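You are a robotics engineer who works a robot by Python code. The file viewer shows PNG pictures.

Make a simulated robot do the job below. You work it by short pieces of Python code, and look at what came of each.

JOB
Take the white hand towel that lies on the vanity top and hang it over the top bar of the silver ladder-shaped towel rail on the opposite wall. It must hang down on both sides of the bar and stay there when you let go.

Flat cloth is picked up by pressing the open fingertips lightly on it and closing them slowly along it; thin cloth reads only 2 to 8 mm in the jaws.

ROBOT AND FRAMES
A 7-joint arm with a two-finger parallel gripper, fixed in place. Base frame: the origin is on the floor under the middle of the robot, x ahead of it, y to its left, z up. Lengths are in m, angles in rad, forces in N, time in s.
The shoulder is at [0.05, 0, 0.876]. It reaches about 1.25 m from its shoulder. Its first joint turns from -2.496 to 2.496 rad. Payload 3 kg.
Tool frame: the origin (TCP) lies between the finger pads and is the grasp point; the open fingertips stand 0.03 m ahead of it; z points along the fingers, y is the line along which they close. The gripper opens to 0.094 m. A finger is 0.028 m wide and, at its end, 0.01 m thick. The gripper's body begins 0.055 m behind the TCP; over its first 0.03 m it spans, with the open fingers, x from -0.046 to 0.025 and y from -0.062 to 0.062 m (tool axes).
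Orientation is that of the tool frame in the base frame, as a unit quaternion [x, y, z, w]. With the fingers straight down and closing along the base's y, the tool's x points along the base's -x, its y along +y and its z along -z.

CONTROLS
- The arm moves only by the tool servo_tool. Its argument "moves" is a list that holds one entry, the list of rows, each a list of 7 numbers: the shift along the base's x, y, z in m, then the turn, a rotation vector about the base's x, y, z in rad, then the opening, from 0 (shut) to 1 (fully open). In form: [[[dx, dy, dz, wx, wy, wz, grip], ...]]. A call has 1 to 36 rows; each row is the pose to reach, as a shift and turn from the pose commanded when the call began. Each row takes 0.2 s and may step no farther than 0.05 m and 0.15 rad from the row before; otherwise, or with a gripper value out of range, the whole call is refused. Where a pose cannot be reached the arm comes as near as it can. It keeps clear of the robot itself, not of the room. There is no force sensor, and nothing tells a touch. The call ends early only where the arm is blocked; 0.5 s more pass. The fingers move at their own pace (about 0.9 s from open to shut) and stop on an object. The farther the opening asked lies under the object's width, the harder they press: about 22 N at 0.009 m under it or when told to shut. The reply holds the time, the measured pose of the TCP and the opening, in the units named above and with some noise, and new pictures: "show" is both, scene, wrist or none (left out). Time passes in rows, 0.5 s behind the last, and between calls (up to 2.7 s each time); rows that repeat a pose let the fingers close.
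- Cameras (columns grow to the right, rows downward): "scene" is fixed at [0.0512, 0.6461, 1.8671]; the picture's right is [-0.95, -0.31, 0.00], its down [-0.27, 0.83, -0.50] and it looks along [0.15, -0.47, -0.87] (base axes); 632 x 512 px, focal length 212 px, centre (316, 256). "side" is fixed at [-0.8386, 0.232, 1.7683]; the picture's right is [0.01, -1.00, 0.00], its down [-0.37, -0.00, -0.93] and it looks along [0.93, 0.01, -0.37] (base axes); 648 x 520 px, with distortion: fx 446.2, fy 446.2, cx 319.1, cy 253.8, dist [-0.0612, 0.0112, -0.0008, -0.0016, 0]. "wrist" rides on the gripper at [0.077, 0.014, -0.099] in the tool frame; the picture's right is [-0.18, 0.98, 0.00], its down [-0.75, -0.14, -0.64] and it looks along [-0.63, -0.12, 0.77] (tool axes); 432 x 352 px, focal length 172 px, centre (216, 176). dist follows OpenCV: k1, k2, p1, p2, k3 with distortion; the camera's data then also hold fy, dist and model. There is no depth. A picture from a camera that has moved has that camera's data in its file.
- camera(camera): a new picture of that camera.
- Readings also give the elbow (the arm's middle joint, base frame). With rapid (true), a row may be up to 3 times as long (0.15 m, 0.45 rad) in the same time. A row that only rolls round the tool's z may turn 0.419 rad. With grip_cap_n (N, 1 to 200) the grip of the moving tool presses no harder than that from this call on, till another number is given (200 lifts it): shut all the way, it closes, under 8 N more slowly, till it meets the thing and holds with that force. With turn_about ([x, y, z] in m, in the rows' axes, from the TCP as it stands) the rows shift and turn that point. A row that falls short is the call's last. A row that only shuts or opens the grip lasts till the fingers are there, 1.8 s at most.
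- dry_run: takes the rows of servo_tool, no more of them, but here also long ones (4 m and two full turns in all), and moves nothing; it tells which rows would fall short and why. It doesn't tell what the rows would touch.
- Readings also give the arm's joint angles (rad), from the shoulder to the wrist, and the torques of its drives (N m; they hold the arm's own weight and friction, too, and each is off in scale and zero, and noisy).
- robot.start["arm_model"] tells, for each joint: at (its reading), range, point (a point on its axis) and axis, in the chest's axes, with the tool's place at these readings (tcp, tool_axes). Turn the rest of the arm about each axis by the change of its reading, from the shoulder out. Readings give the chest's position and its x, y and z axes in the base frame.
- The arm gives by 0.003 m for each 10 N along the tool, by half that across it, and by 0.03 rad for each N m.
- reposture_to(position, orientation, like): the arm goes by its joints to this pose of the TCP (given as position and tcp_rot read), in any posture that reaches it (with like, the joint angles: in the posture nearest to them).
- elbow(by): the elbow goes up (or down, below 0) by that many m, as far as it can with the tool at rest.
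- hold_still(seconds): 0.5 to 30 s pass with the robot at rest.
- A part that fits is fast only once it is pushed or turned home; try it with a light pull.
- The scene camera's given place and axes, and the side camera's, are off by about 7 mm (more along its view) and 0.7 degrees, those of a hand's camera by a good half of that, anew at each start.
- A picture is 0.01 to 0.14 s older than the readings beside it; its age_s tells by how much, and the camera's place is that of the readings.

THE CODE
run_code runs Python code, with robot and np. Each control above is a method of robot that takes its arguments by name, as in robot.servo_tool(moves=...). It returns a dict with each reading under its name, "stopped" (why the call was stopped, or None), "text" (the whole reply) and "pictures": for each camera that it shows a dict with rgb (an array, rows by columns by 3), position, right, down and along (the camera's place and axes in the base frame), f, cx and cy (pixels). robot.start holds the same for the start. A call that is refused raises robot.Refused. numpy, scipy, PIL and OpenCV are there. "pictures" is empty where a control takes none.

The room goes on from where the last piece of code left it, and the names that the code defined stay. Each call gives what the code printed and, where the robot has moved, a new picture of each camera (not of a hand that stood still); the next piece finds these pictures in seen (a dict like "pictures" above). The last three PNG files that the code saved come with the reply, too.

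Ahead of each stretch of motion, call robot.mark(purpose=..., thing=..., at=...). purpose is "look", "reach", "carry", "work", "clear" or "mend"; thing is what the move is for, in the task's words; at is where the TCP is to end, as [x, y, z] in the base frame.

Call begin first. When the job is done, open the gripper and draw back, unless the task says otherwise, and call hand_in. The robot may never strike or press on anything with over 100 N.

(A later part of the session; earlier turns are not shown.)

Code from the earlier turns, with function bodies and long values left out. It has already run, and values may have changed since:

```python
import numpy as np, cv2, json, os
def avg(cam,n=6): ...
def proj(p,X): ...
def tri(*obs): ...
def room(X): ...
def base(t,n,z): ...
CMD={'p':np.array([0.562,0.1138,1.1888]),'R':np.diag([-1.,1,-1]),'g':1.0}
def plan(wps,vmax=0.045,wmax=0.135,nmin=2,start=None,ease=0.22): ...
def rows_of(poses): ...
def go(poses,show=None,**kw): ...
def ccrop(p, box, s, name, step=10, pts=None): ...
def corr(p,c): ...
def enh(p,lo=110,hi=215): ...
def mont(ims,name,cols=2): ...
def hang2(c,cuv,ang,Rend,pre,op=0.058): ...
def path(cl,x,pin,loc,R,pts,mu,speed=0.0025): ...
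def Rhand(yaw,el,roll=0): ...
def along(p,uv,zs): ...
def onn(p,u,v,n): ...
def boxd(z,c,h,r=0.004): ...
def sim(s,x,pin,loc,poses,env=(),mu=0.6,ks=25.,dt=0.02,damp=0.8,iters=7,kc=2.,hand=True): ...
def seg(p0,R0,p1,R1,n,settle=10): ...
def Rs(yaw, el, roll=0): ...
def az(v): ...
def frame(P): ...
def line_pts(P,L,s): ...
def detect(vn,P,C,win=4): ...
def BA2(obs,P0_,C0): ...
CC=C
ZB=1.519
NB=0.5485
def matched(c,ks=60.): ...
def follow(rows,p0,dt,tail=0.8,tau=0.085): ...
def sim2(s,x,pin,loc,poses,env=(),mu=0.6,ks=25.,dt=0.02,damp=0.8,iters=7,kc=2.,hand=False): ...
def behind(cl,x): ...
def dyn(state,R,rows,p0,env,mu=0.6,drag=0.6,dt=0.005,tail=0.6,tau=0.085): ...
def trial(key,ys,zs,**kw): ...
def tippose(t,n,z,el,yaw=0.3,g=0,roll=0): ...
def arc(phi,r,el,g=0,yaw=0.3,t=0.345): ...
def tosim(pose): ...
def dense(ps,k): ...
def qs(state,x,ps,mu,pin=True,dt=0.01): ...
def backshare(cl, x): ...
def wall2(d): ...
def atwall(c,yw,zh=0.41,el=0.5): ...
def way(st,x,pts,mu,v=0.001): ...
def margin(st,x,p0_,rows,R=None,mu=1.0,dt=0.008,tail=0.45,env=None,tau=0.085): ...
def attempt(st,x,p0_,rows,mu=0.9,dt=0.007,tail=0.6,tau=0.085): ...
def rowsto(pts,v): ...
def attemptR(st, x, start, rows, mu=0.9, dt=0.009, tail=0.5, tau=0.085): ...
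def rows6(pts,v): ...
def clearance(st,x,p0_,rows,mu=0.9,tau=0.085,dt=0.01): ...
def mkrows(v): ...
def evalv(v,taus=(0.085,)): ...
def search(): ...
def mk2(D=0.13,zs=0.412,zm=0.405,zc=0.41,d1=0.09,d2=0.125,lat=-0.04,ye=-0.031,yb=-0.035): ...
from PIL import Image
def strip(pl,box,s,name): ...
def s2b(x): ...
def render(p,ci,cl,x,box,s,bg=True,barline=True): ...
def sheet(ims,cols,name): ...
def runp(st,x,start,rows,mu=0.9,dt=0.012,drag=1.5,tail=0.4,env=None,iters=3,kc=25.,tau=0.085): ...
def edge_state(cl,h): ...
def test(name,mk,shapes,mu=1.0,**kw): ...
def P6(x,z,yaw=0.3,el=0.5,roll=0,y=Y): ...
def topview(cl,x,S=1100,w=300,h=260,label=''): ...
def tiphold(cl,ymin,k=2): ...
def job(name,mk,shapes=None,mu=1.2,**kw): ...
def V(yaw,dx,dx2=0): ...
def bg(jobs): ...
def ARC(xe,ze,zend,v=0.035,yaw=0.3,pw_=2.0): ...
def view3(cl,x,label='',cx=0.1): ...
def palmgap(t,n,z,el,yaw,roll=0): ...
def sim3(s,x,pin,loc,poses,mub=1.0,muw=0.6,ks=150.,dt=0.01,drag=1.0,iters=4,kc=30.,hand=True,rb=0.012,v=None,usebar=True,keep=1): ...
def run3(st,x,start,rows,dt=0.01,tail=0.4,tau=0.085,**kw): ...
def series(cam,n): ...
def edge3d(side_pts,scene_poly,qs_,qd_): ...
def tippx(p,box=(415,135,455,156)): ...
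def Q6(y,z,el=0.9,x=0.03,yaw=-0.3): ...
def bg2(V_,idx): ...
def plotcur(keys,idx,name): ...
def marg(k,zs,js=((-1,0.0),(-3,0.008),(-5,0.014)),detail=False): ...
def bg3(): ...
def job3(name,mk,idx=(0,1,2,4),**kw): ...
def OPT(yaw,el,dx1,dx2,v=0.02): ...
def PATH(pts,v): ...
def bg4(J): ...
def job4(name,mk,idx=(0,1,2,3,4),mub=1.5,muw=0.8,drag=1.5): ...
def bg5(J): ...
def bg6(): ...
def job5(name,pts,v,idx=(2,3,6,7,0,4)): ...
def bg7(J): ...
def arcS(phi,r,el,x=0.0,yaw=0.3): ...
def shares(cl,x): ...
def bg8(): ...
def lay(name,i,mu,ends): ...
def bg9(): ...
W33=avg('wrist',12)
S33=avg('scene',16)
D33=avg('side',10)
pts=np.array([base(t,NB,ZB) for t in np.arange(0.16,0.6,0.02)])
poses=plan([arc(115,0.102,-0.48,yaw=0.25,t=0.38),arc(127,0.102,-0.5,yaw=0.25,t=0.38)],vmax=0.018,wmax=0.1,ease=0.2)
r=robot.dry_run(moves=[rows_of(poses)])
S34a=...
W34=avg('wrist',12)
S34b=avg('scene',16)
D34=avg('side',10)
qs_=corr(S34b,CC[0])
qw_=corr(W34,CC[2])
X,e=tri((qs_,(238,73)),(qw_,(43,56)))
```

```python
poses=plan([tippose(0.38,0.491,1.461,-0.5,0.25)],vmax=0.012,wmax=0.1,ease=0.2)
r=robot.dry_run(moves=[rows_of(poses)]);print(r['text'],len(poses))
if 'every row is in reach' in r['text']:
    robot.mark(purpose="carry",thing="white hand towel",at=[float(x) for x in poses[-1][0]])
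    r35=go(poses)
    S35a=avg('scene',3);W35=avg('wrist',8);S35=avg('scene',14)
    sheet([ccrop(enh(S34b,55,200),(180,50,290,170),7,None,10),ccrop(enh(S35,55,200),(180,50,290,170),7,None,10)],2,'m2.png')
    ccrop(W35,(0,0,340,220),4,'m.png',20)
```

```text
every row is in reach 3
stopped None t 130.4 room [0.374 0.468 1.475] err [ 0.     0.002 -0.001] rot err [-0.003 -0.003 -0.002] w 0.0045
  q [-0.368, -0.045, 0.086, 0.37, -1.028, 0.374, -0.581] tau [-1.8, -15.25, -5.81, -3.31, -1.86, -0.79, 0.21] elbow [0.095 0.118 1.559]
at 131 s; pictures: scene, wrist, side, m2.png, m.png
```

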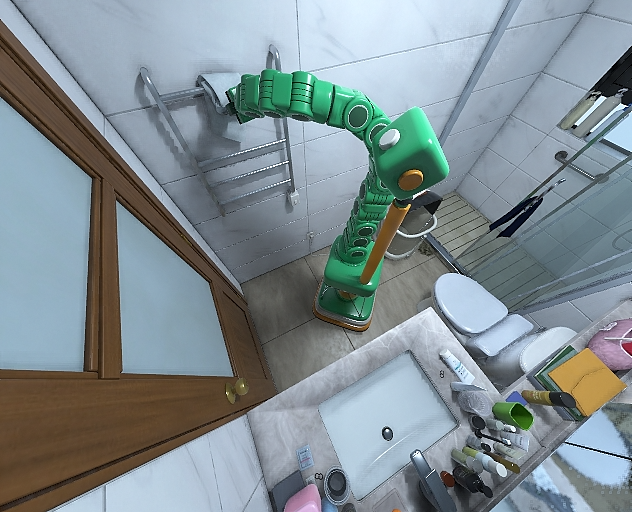

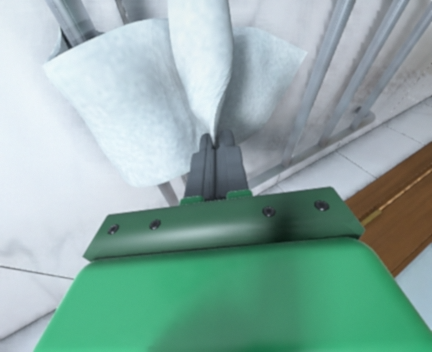

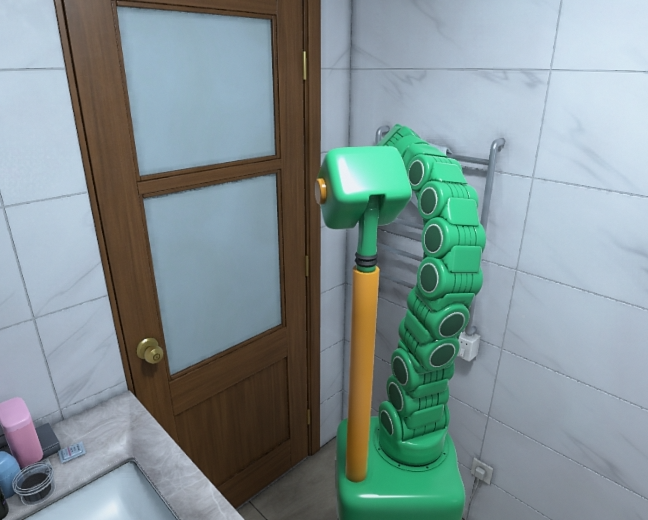

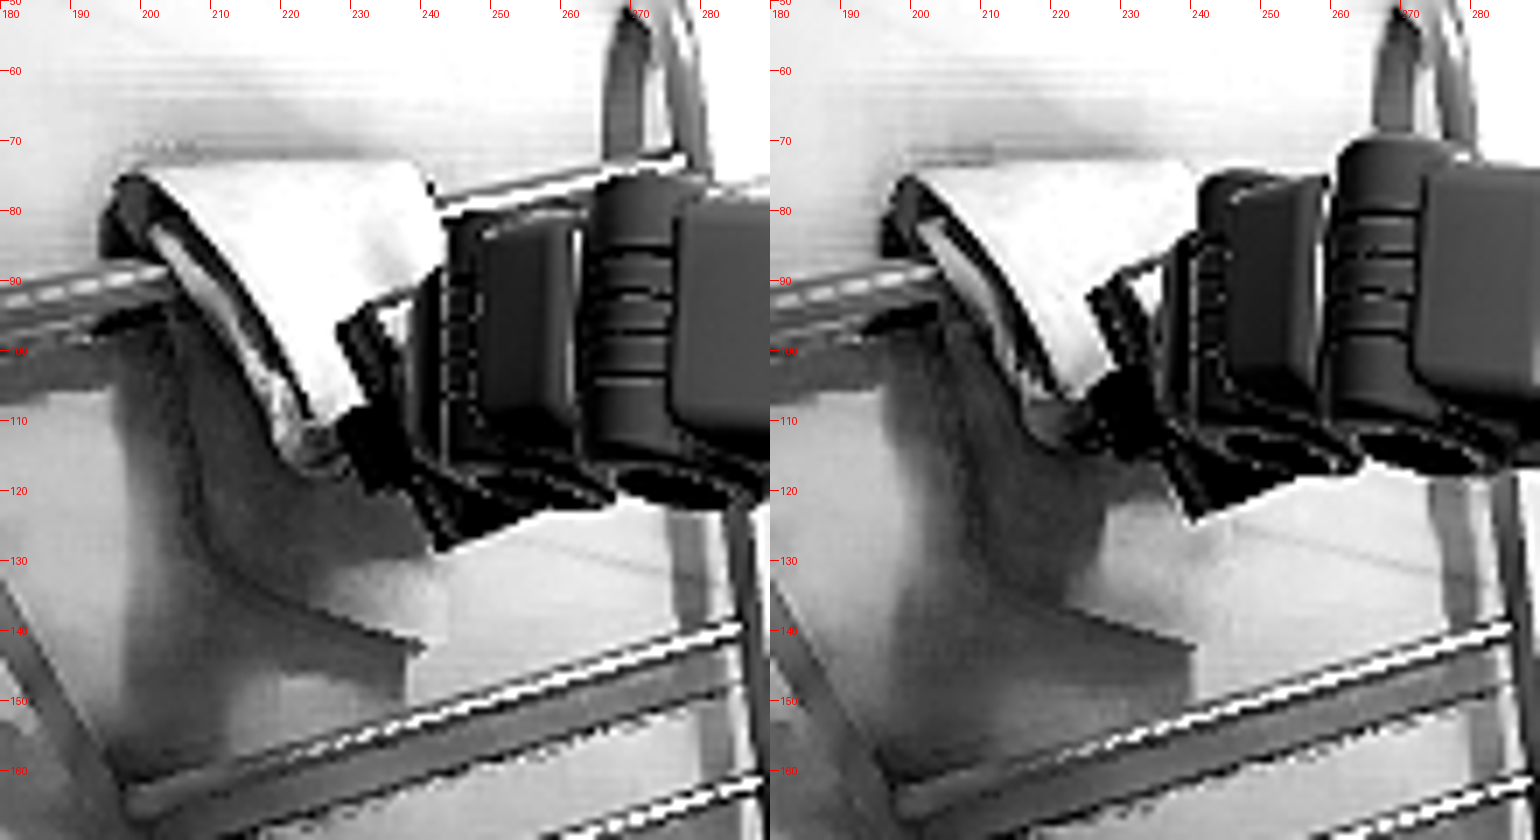

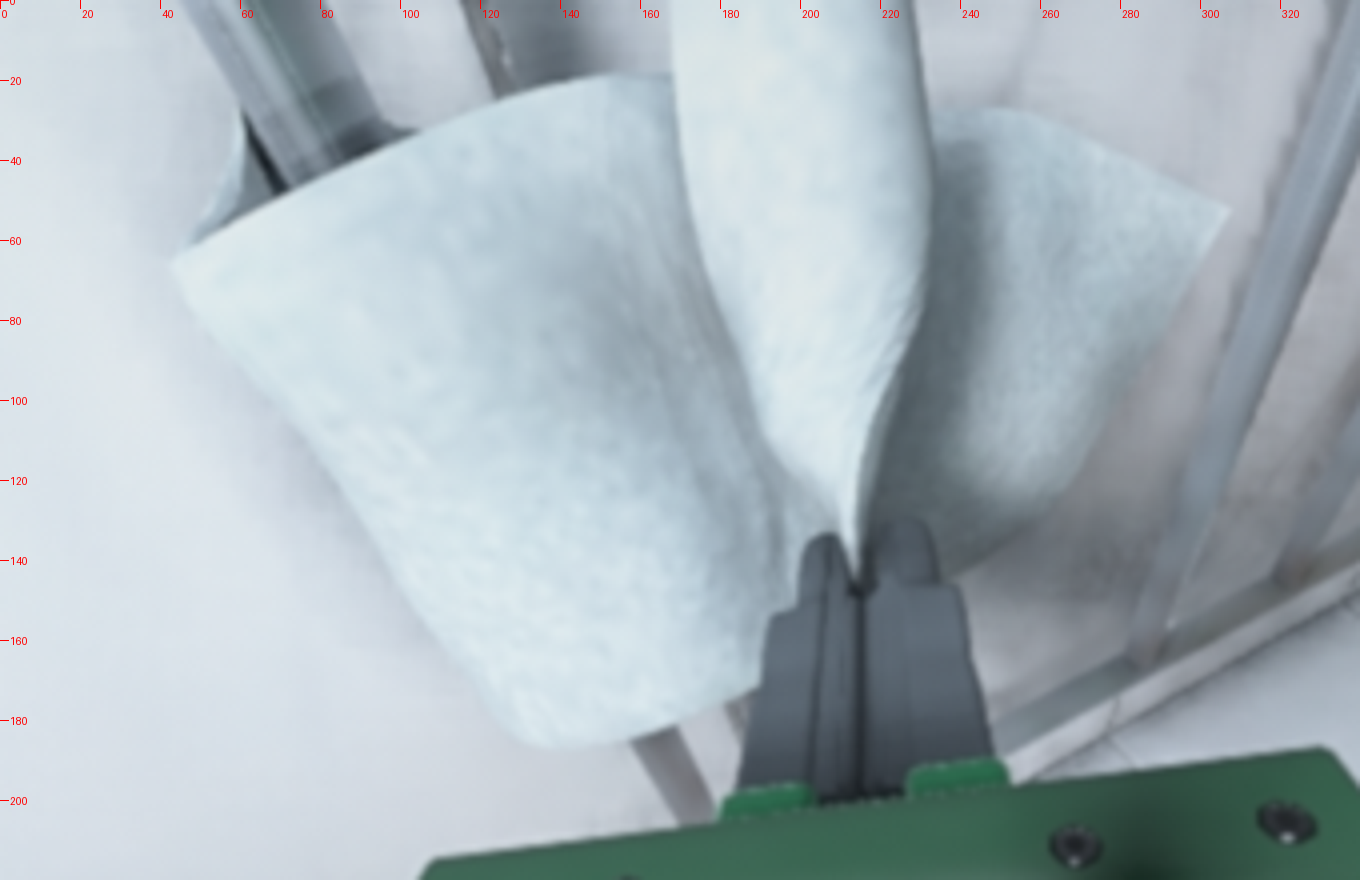

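```python
back=tippose(0.39,0.37,1.50,-0.55,0.25,g=1.0)
robot.mark(purpose="clear",thing="white hand towel",at=[float(x) for x in back[0]])
r36=go([(CMD['p'].copy(),CMD['R'],0.45)])
S36a=avg('scene',2);W36=avg('wrist',6);S36=avg('scene',12)
sheet([ccrop(S35,(180,50,290,170),7,None,10),ccrop(S36,(180,50,290,170),7,None,10)],2,'m2.png')
Image.fromarray(W36['rgb']).resize((1080,880),Image.BICUBIC).save('a_wrist.png')
```

```text
stopped None t 136.0 room [0.374 0.468 1.475] err [ 0.     0.002 -0.001] rot err [ 0.005 -0.002 -0.001] w 0.0426
  q [-0.37, -0.045, 0.087, 0.368, -1.026, 0.375, -0.583] tau [-1.44, -13.87, -6.26, -4.4, -1.95, -0.79, 0.19] elbow [0.095 0.117 1.558]
at 136 s; pictures: scene, wrist, side, m2.png, a_wrist.png
```

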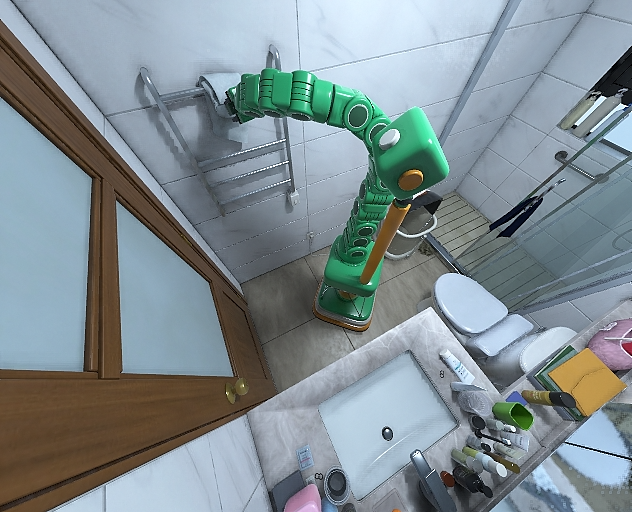

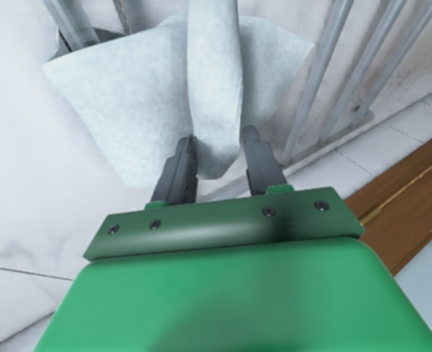

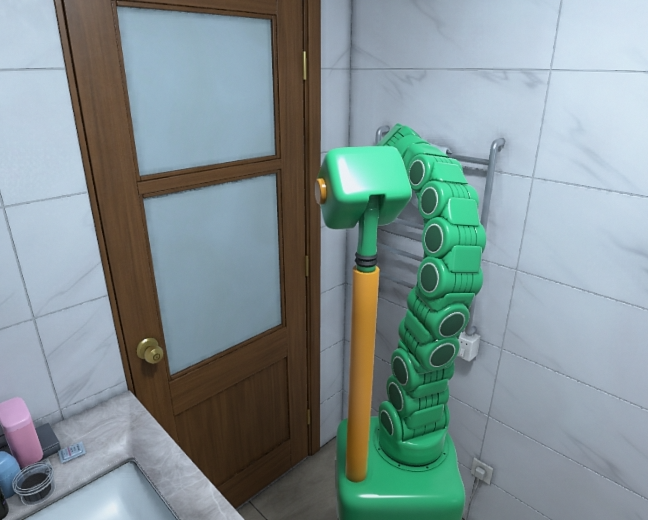

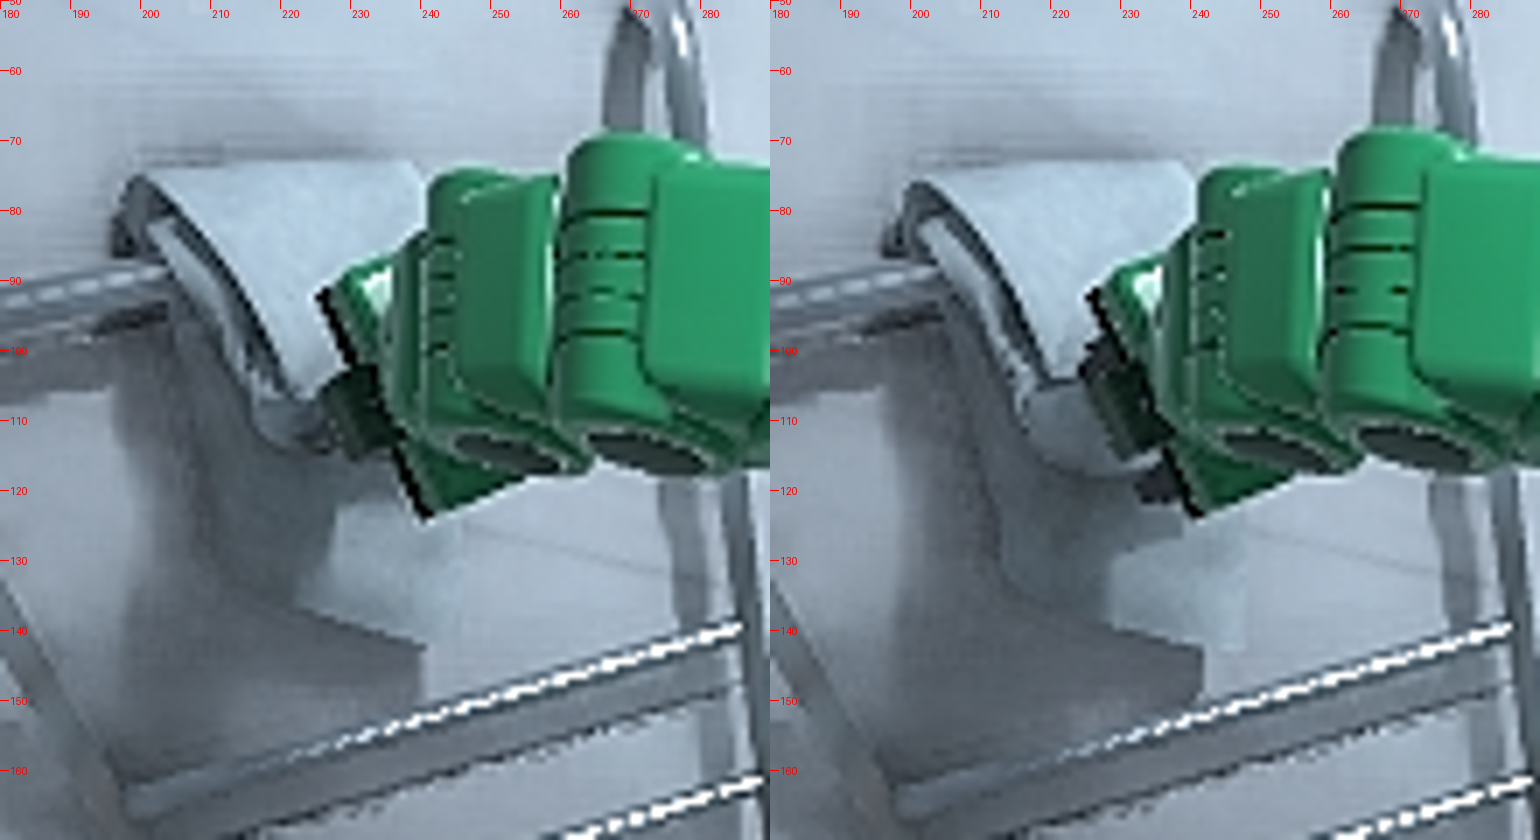

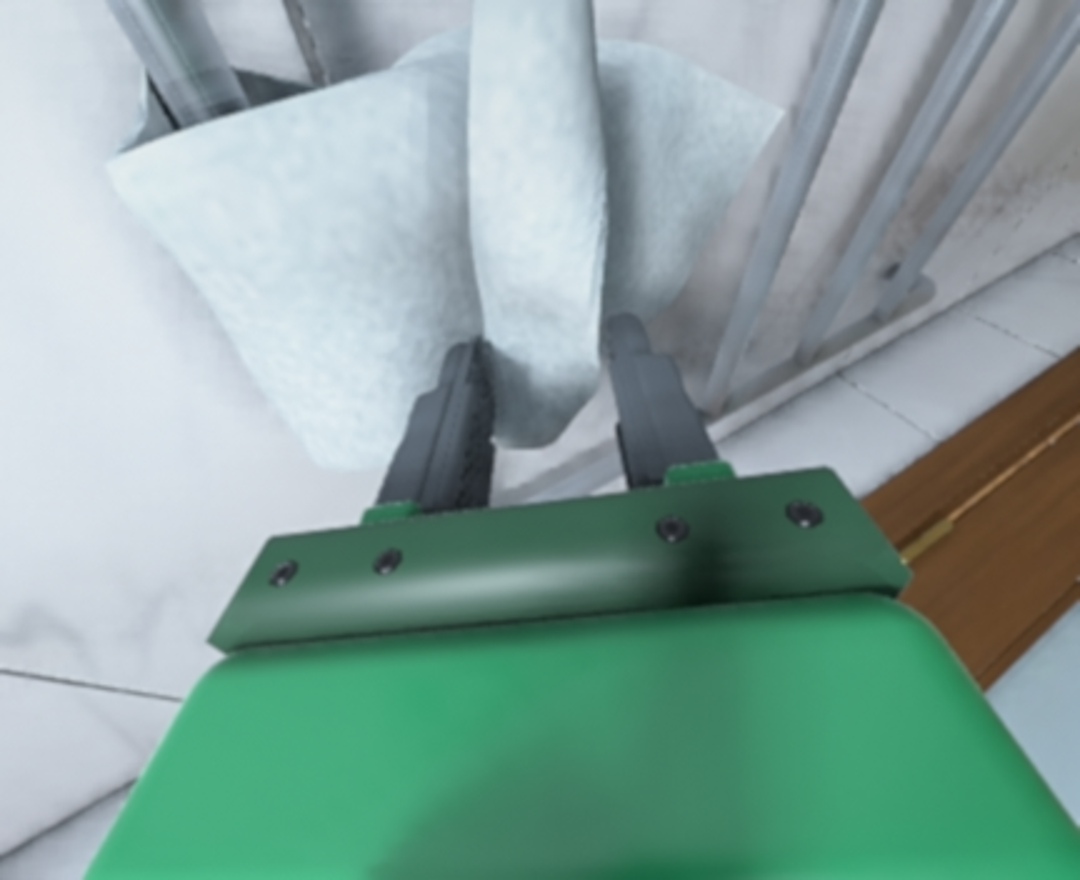

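```python
p0,R0=CMD['p'].copy(),CMD['R'];ax=R0[:,2]
wps=[(p0-0.04*ax,R0,0.6),tippose(0.365,0.36,1.515,-0.6,0.25,g=1.0)]
poses=plan(wps,vmax=0.025,wmax=0.1,ease=0.25)
r=robot.dry_run(moves=[rows_of(poses)]);print(r['text'],len(poses),[round(g,2) for p,R,g in poses])
if 'every row is in reach' in r['text']:
    robot.mark(purpose="clear",thing="white hand towel",at=[float(x) for x in poses[-1][0]])
    r37=go(poses)
    S37a=avg('scene',2);W37=avg('wrist',6);S37=avg('scene',12)
    sheet([ccrop(S36,(180,50,290,170),7,None,10),ccrop(S37,(180,50,290,170),7,None,10)],2,'m2.png')
    Image.fromarray(W37['rgb']).resize((1080,880),Image.BICUBIC).save('a_wrist.png')
```

```text
every row is in reach 8 [0.47, 0.54, 0.63, 0.72, 0.82, 0.91, 0.98, 1.0]
stopped None t 138.1 room [0.359 0.337 1.533] err [0.    0.001 0.001] rot err [-0.    -0.004 -0.002] w 0.092
  q [-0.588, -0.065, 0.003, 0.318, -0.848, 0.506, -0.654] tau [-1.69, -11.89, -3.97, -4.07, -2.09, -0.96, 0.16] elbow [0.075 0.048 1.581]
at 139 s; pictures: scene, wrist, side, m2.png, a_wrist.png
```

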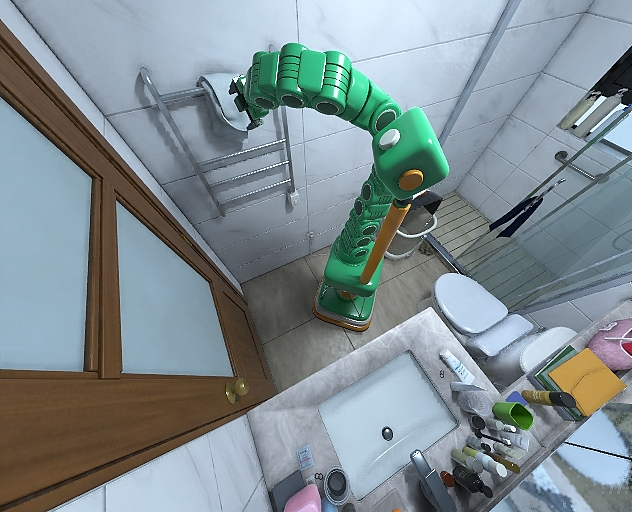

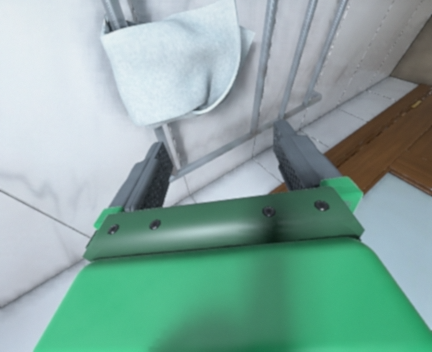

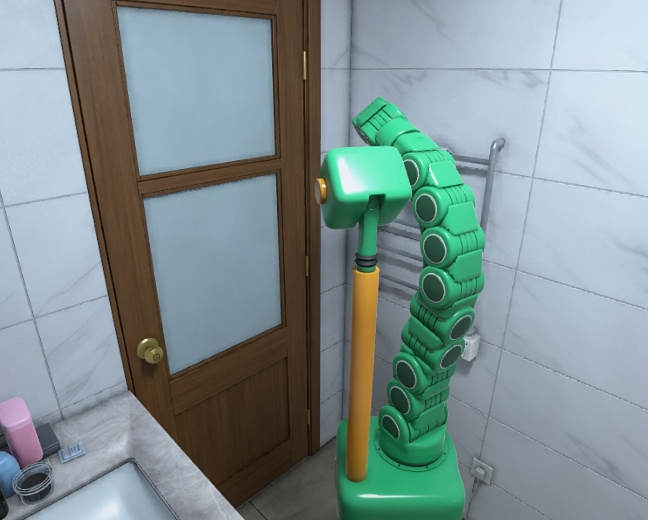

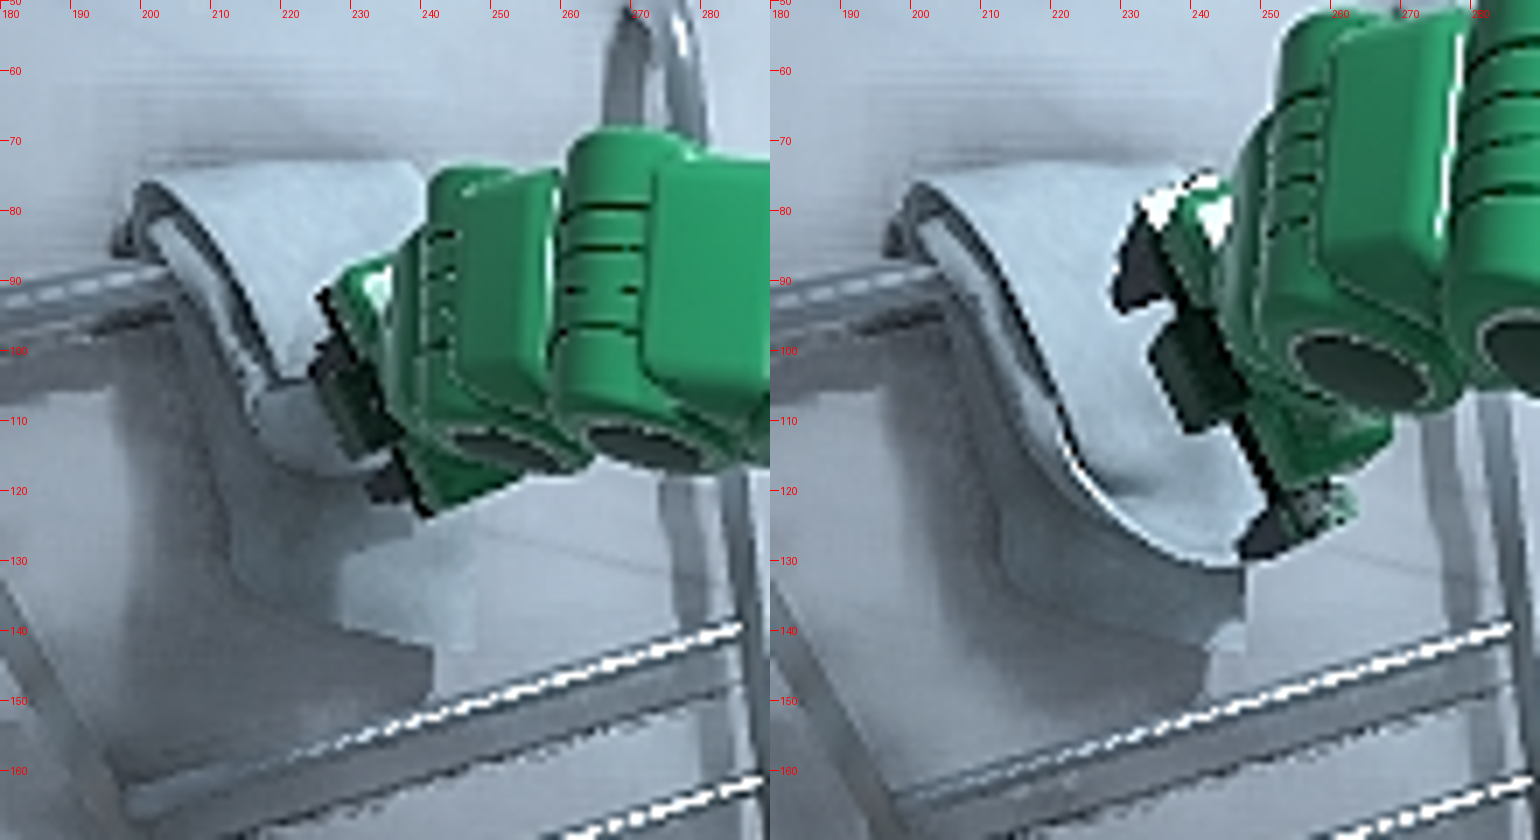

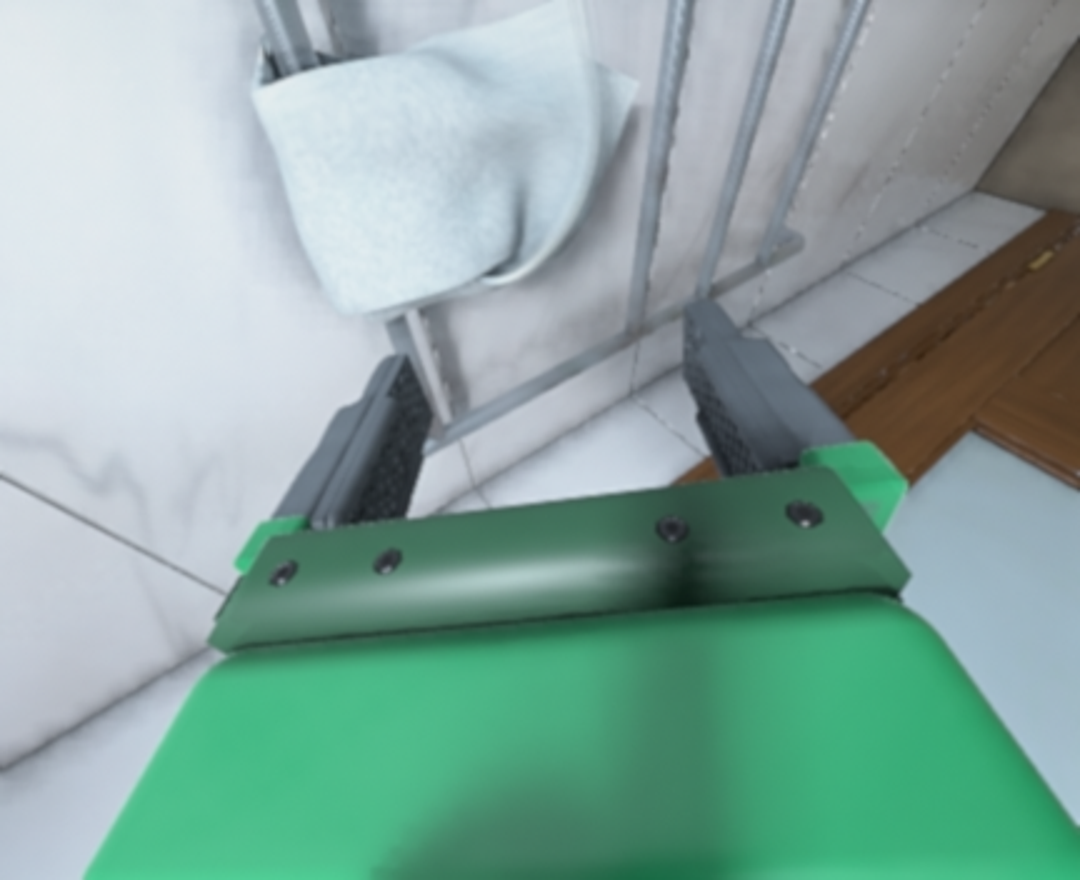

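```python
print(robot.hold_still(seconds=15)['time_s'])
S38=avg('scene',12);W38=avg('wrist',10);D38=avg('side',6)
sheet([ccrop(S37,(185,60,265,160),8,None,5),ccrop(S38,(185,60,265,160),8,None,5)],2,'m2.png')
sheet([ccrop(W37,(90,0,280,140),4,None,10),ccrop(W38,(90,0,280,140),4,None,10)],2,'m.png')
qs_=corr(S38,CC[0]);qw_=corr(W38,CC[2])
X,e=tri((qs_,(247.5,143)),(qw_,(256,33)));print('rear tip',room(X),e)
edge3d([(239,50),(238,20),(228,88),(205,112)],[(218,110),(223,117),(230,124),(237,129),(244,131),(252,130.5),(262,127),(270,122)],qs_,qw_)
P_s=robot.start['pictures']['scene']
sheet([ccrop(P_s,(230,300,632,512),2,None,50),ccrop(S38,(230,300,632,512),2,None,50)],1,'m3.png')
```

```text
154.1
rear tip [0.349 0.548 1.296] [0.0002, 0.0002]
(239, 50) [0.351 0.503 1.373] 0.05 [245.3 130.9]
(238, 20) [0.322 0.531 1.353] 0.11 [251.1 130.5]
(228, 88) [0.391 0.486 1.407] 0.05 [234.1 127. ]
(205, 112) [0.419 0.492 1.45 ] 0.11 [222.3 116.1]
at 154 s; pictures: scene, wrist, side, m2.png, m.png, m3.png
```

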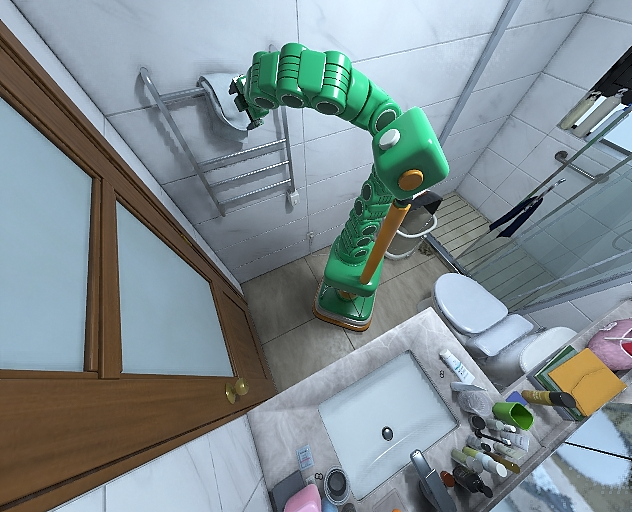

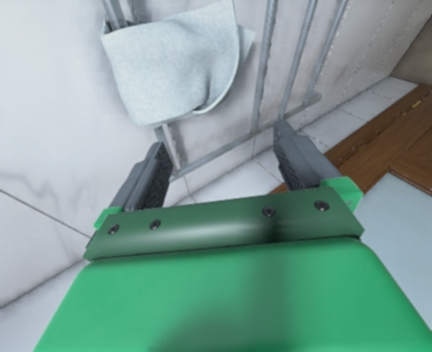

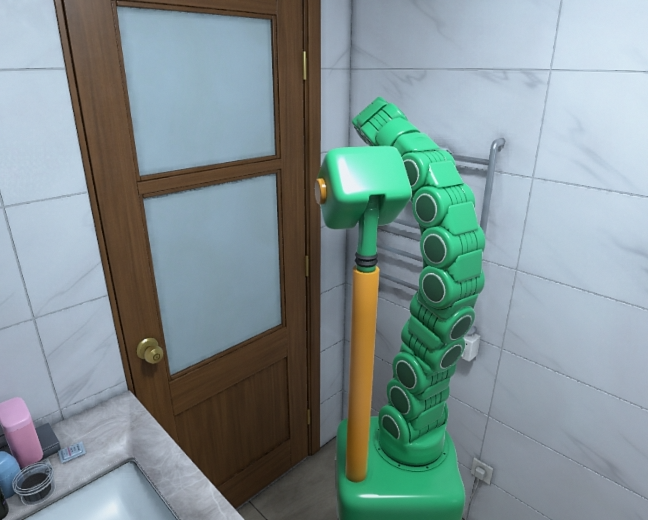

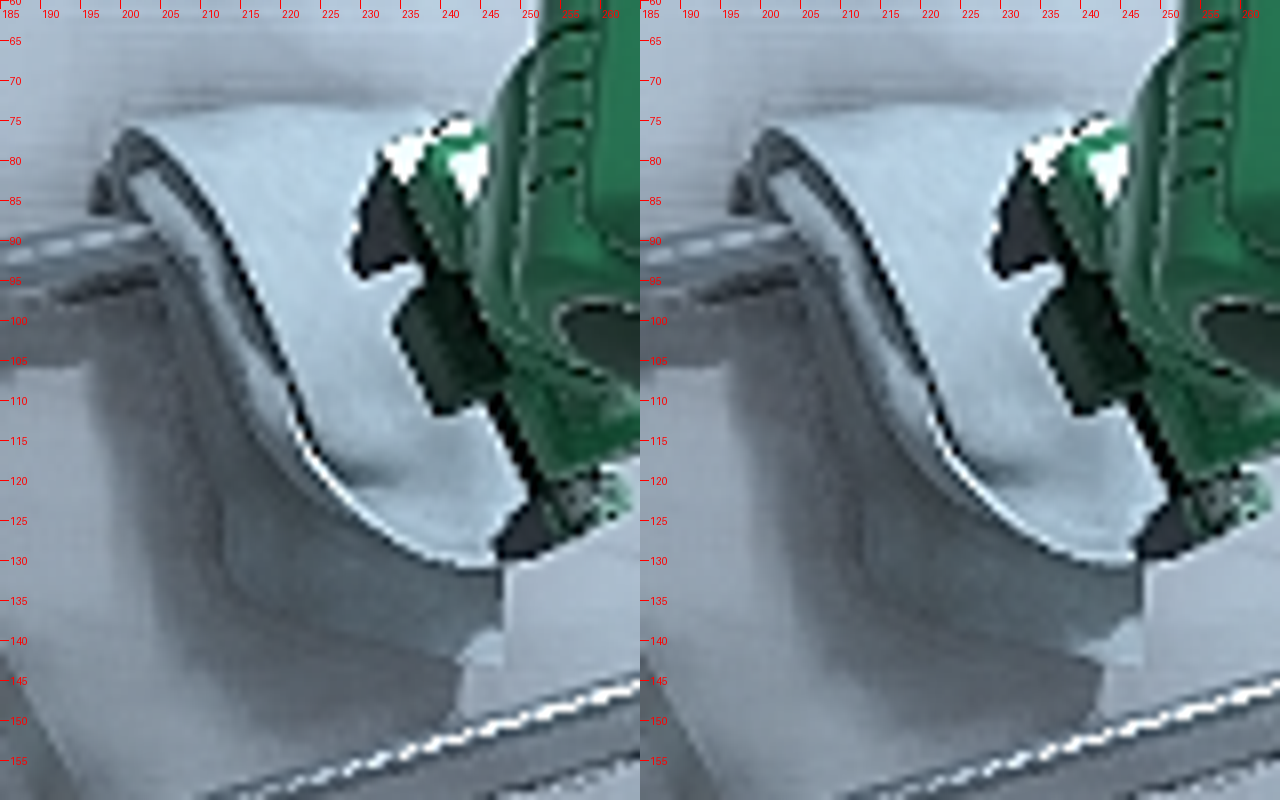

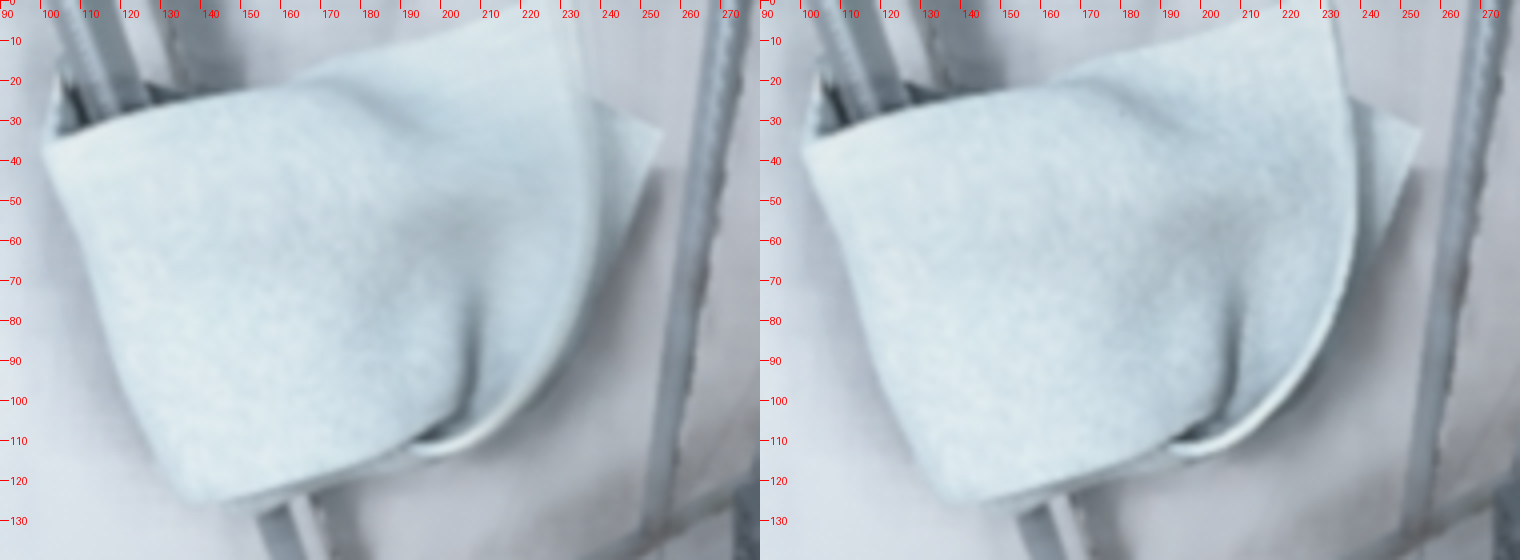

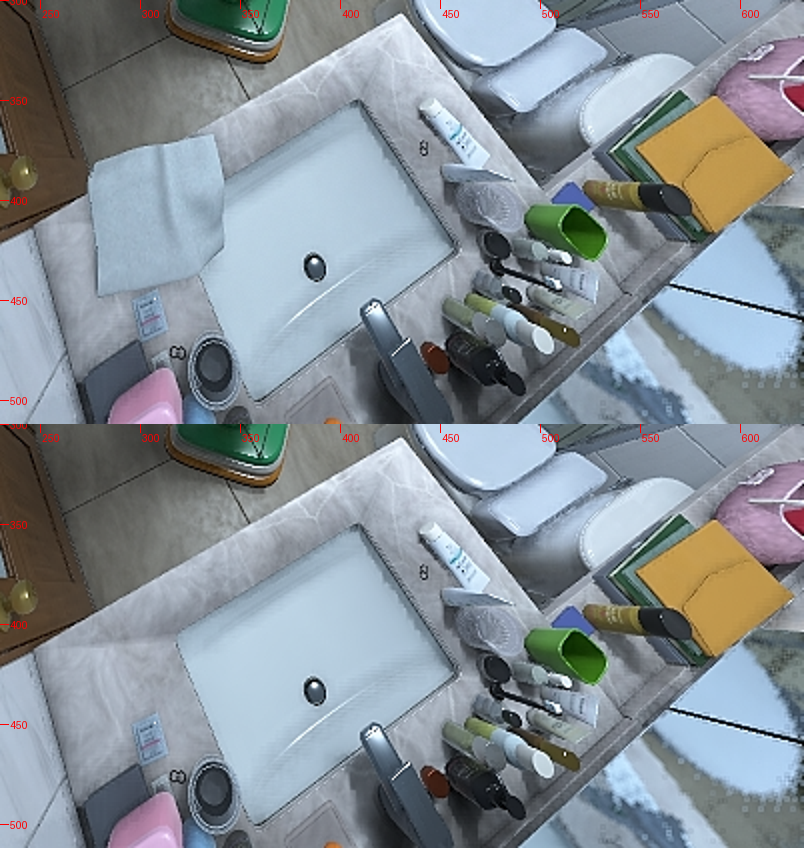

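Request:
hand_in()

```text
Handed in.
```

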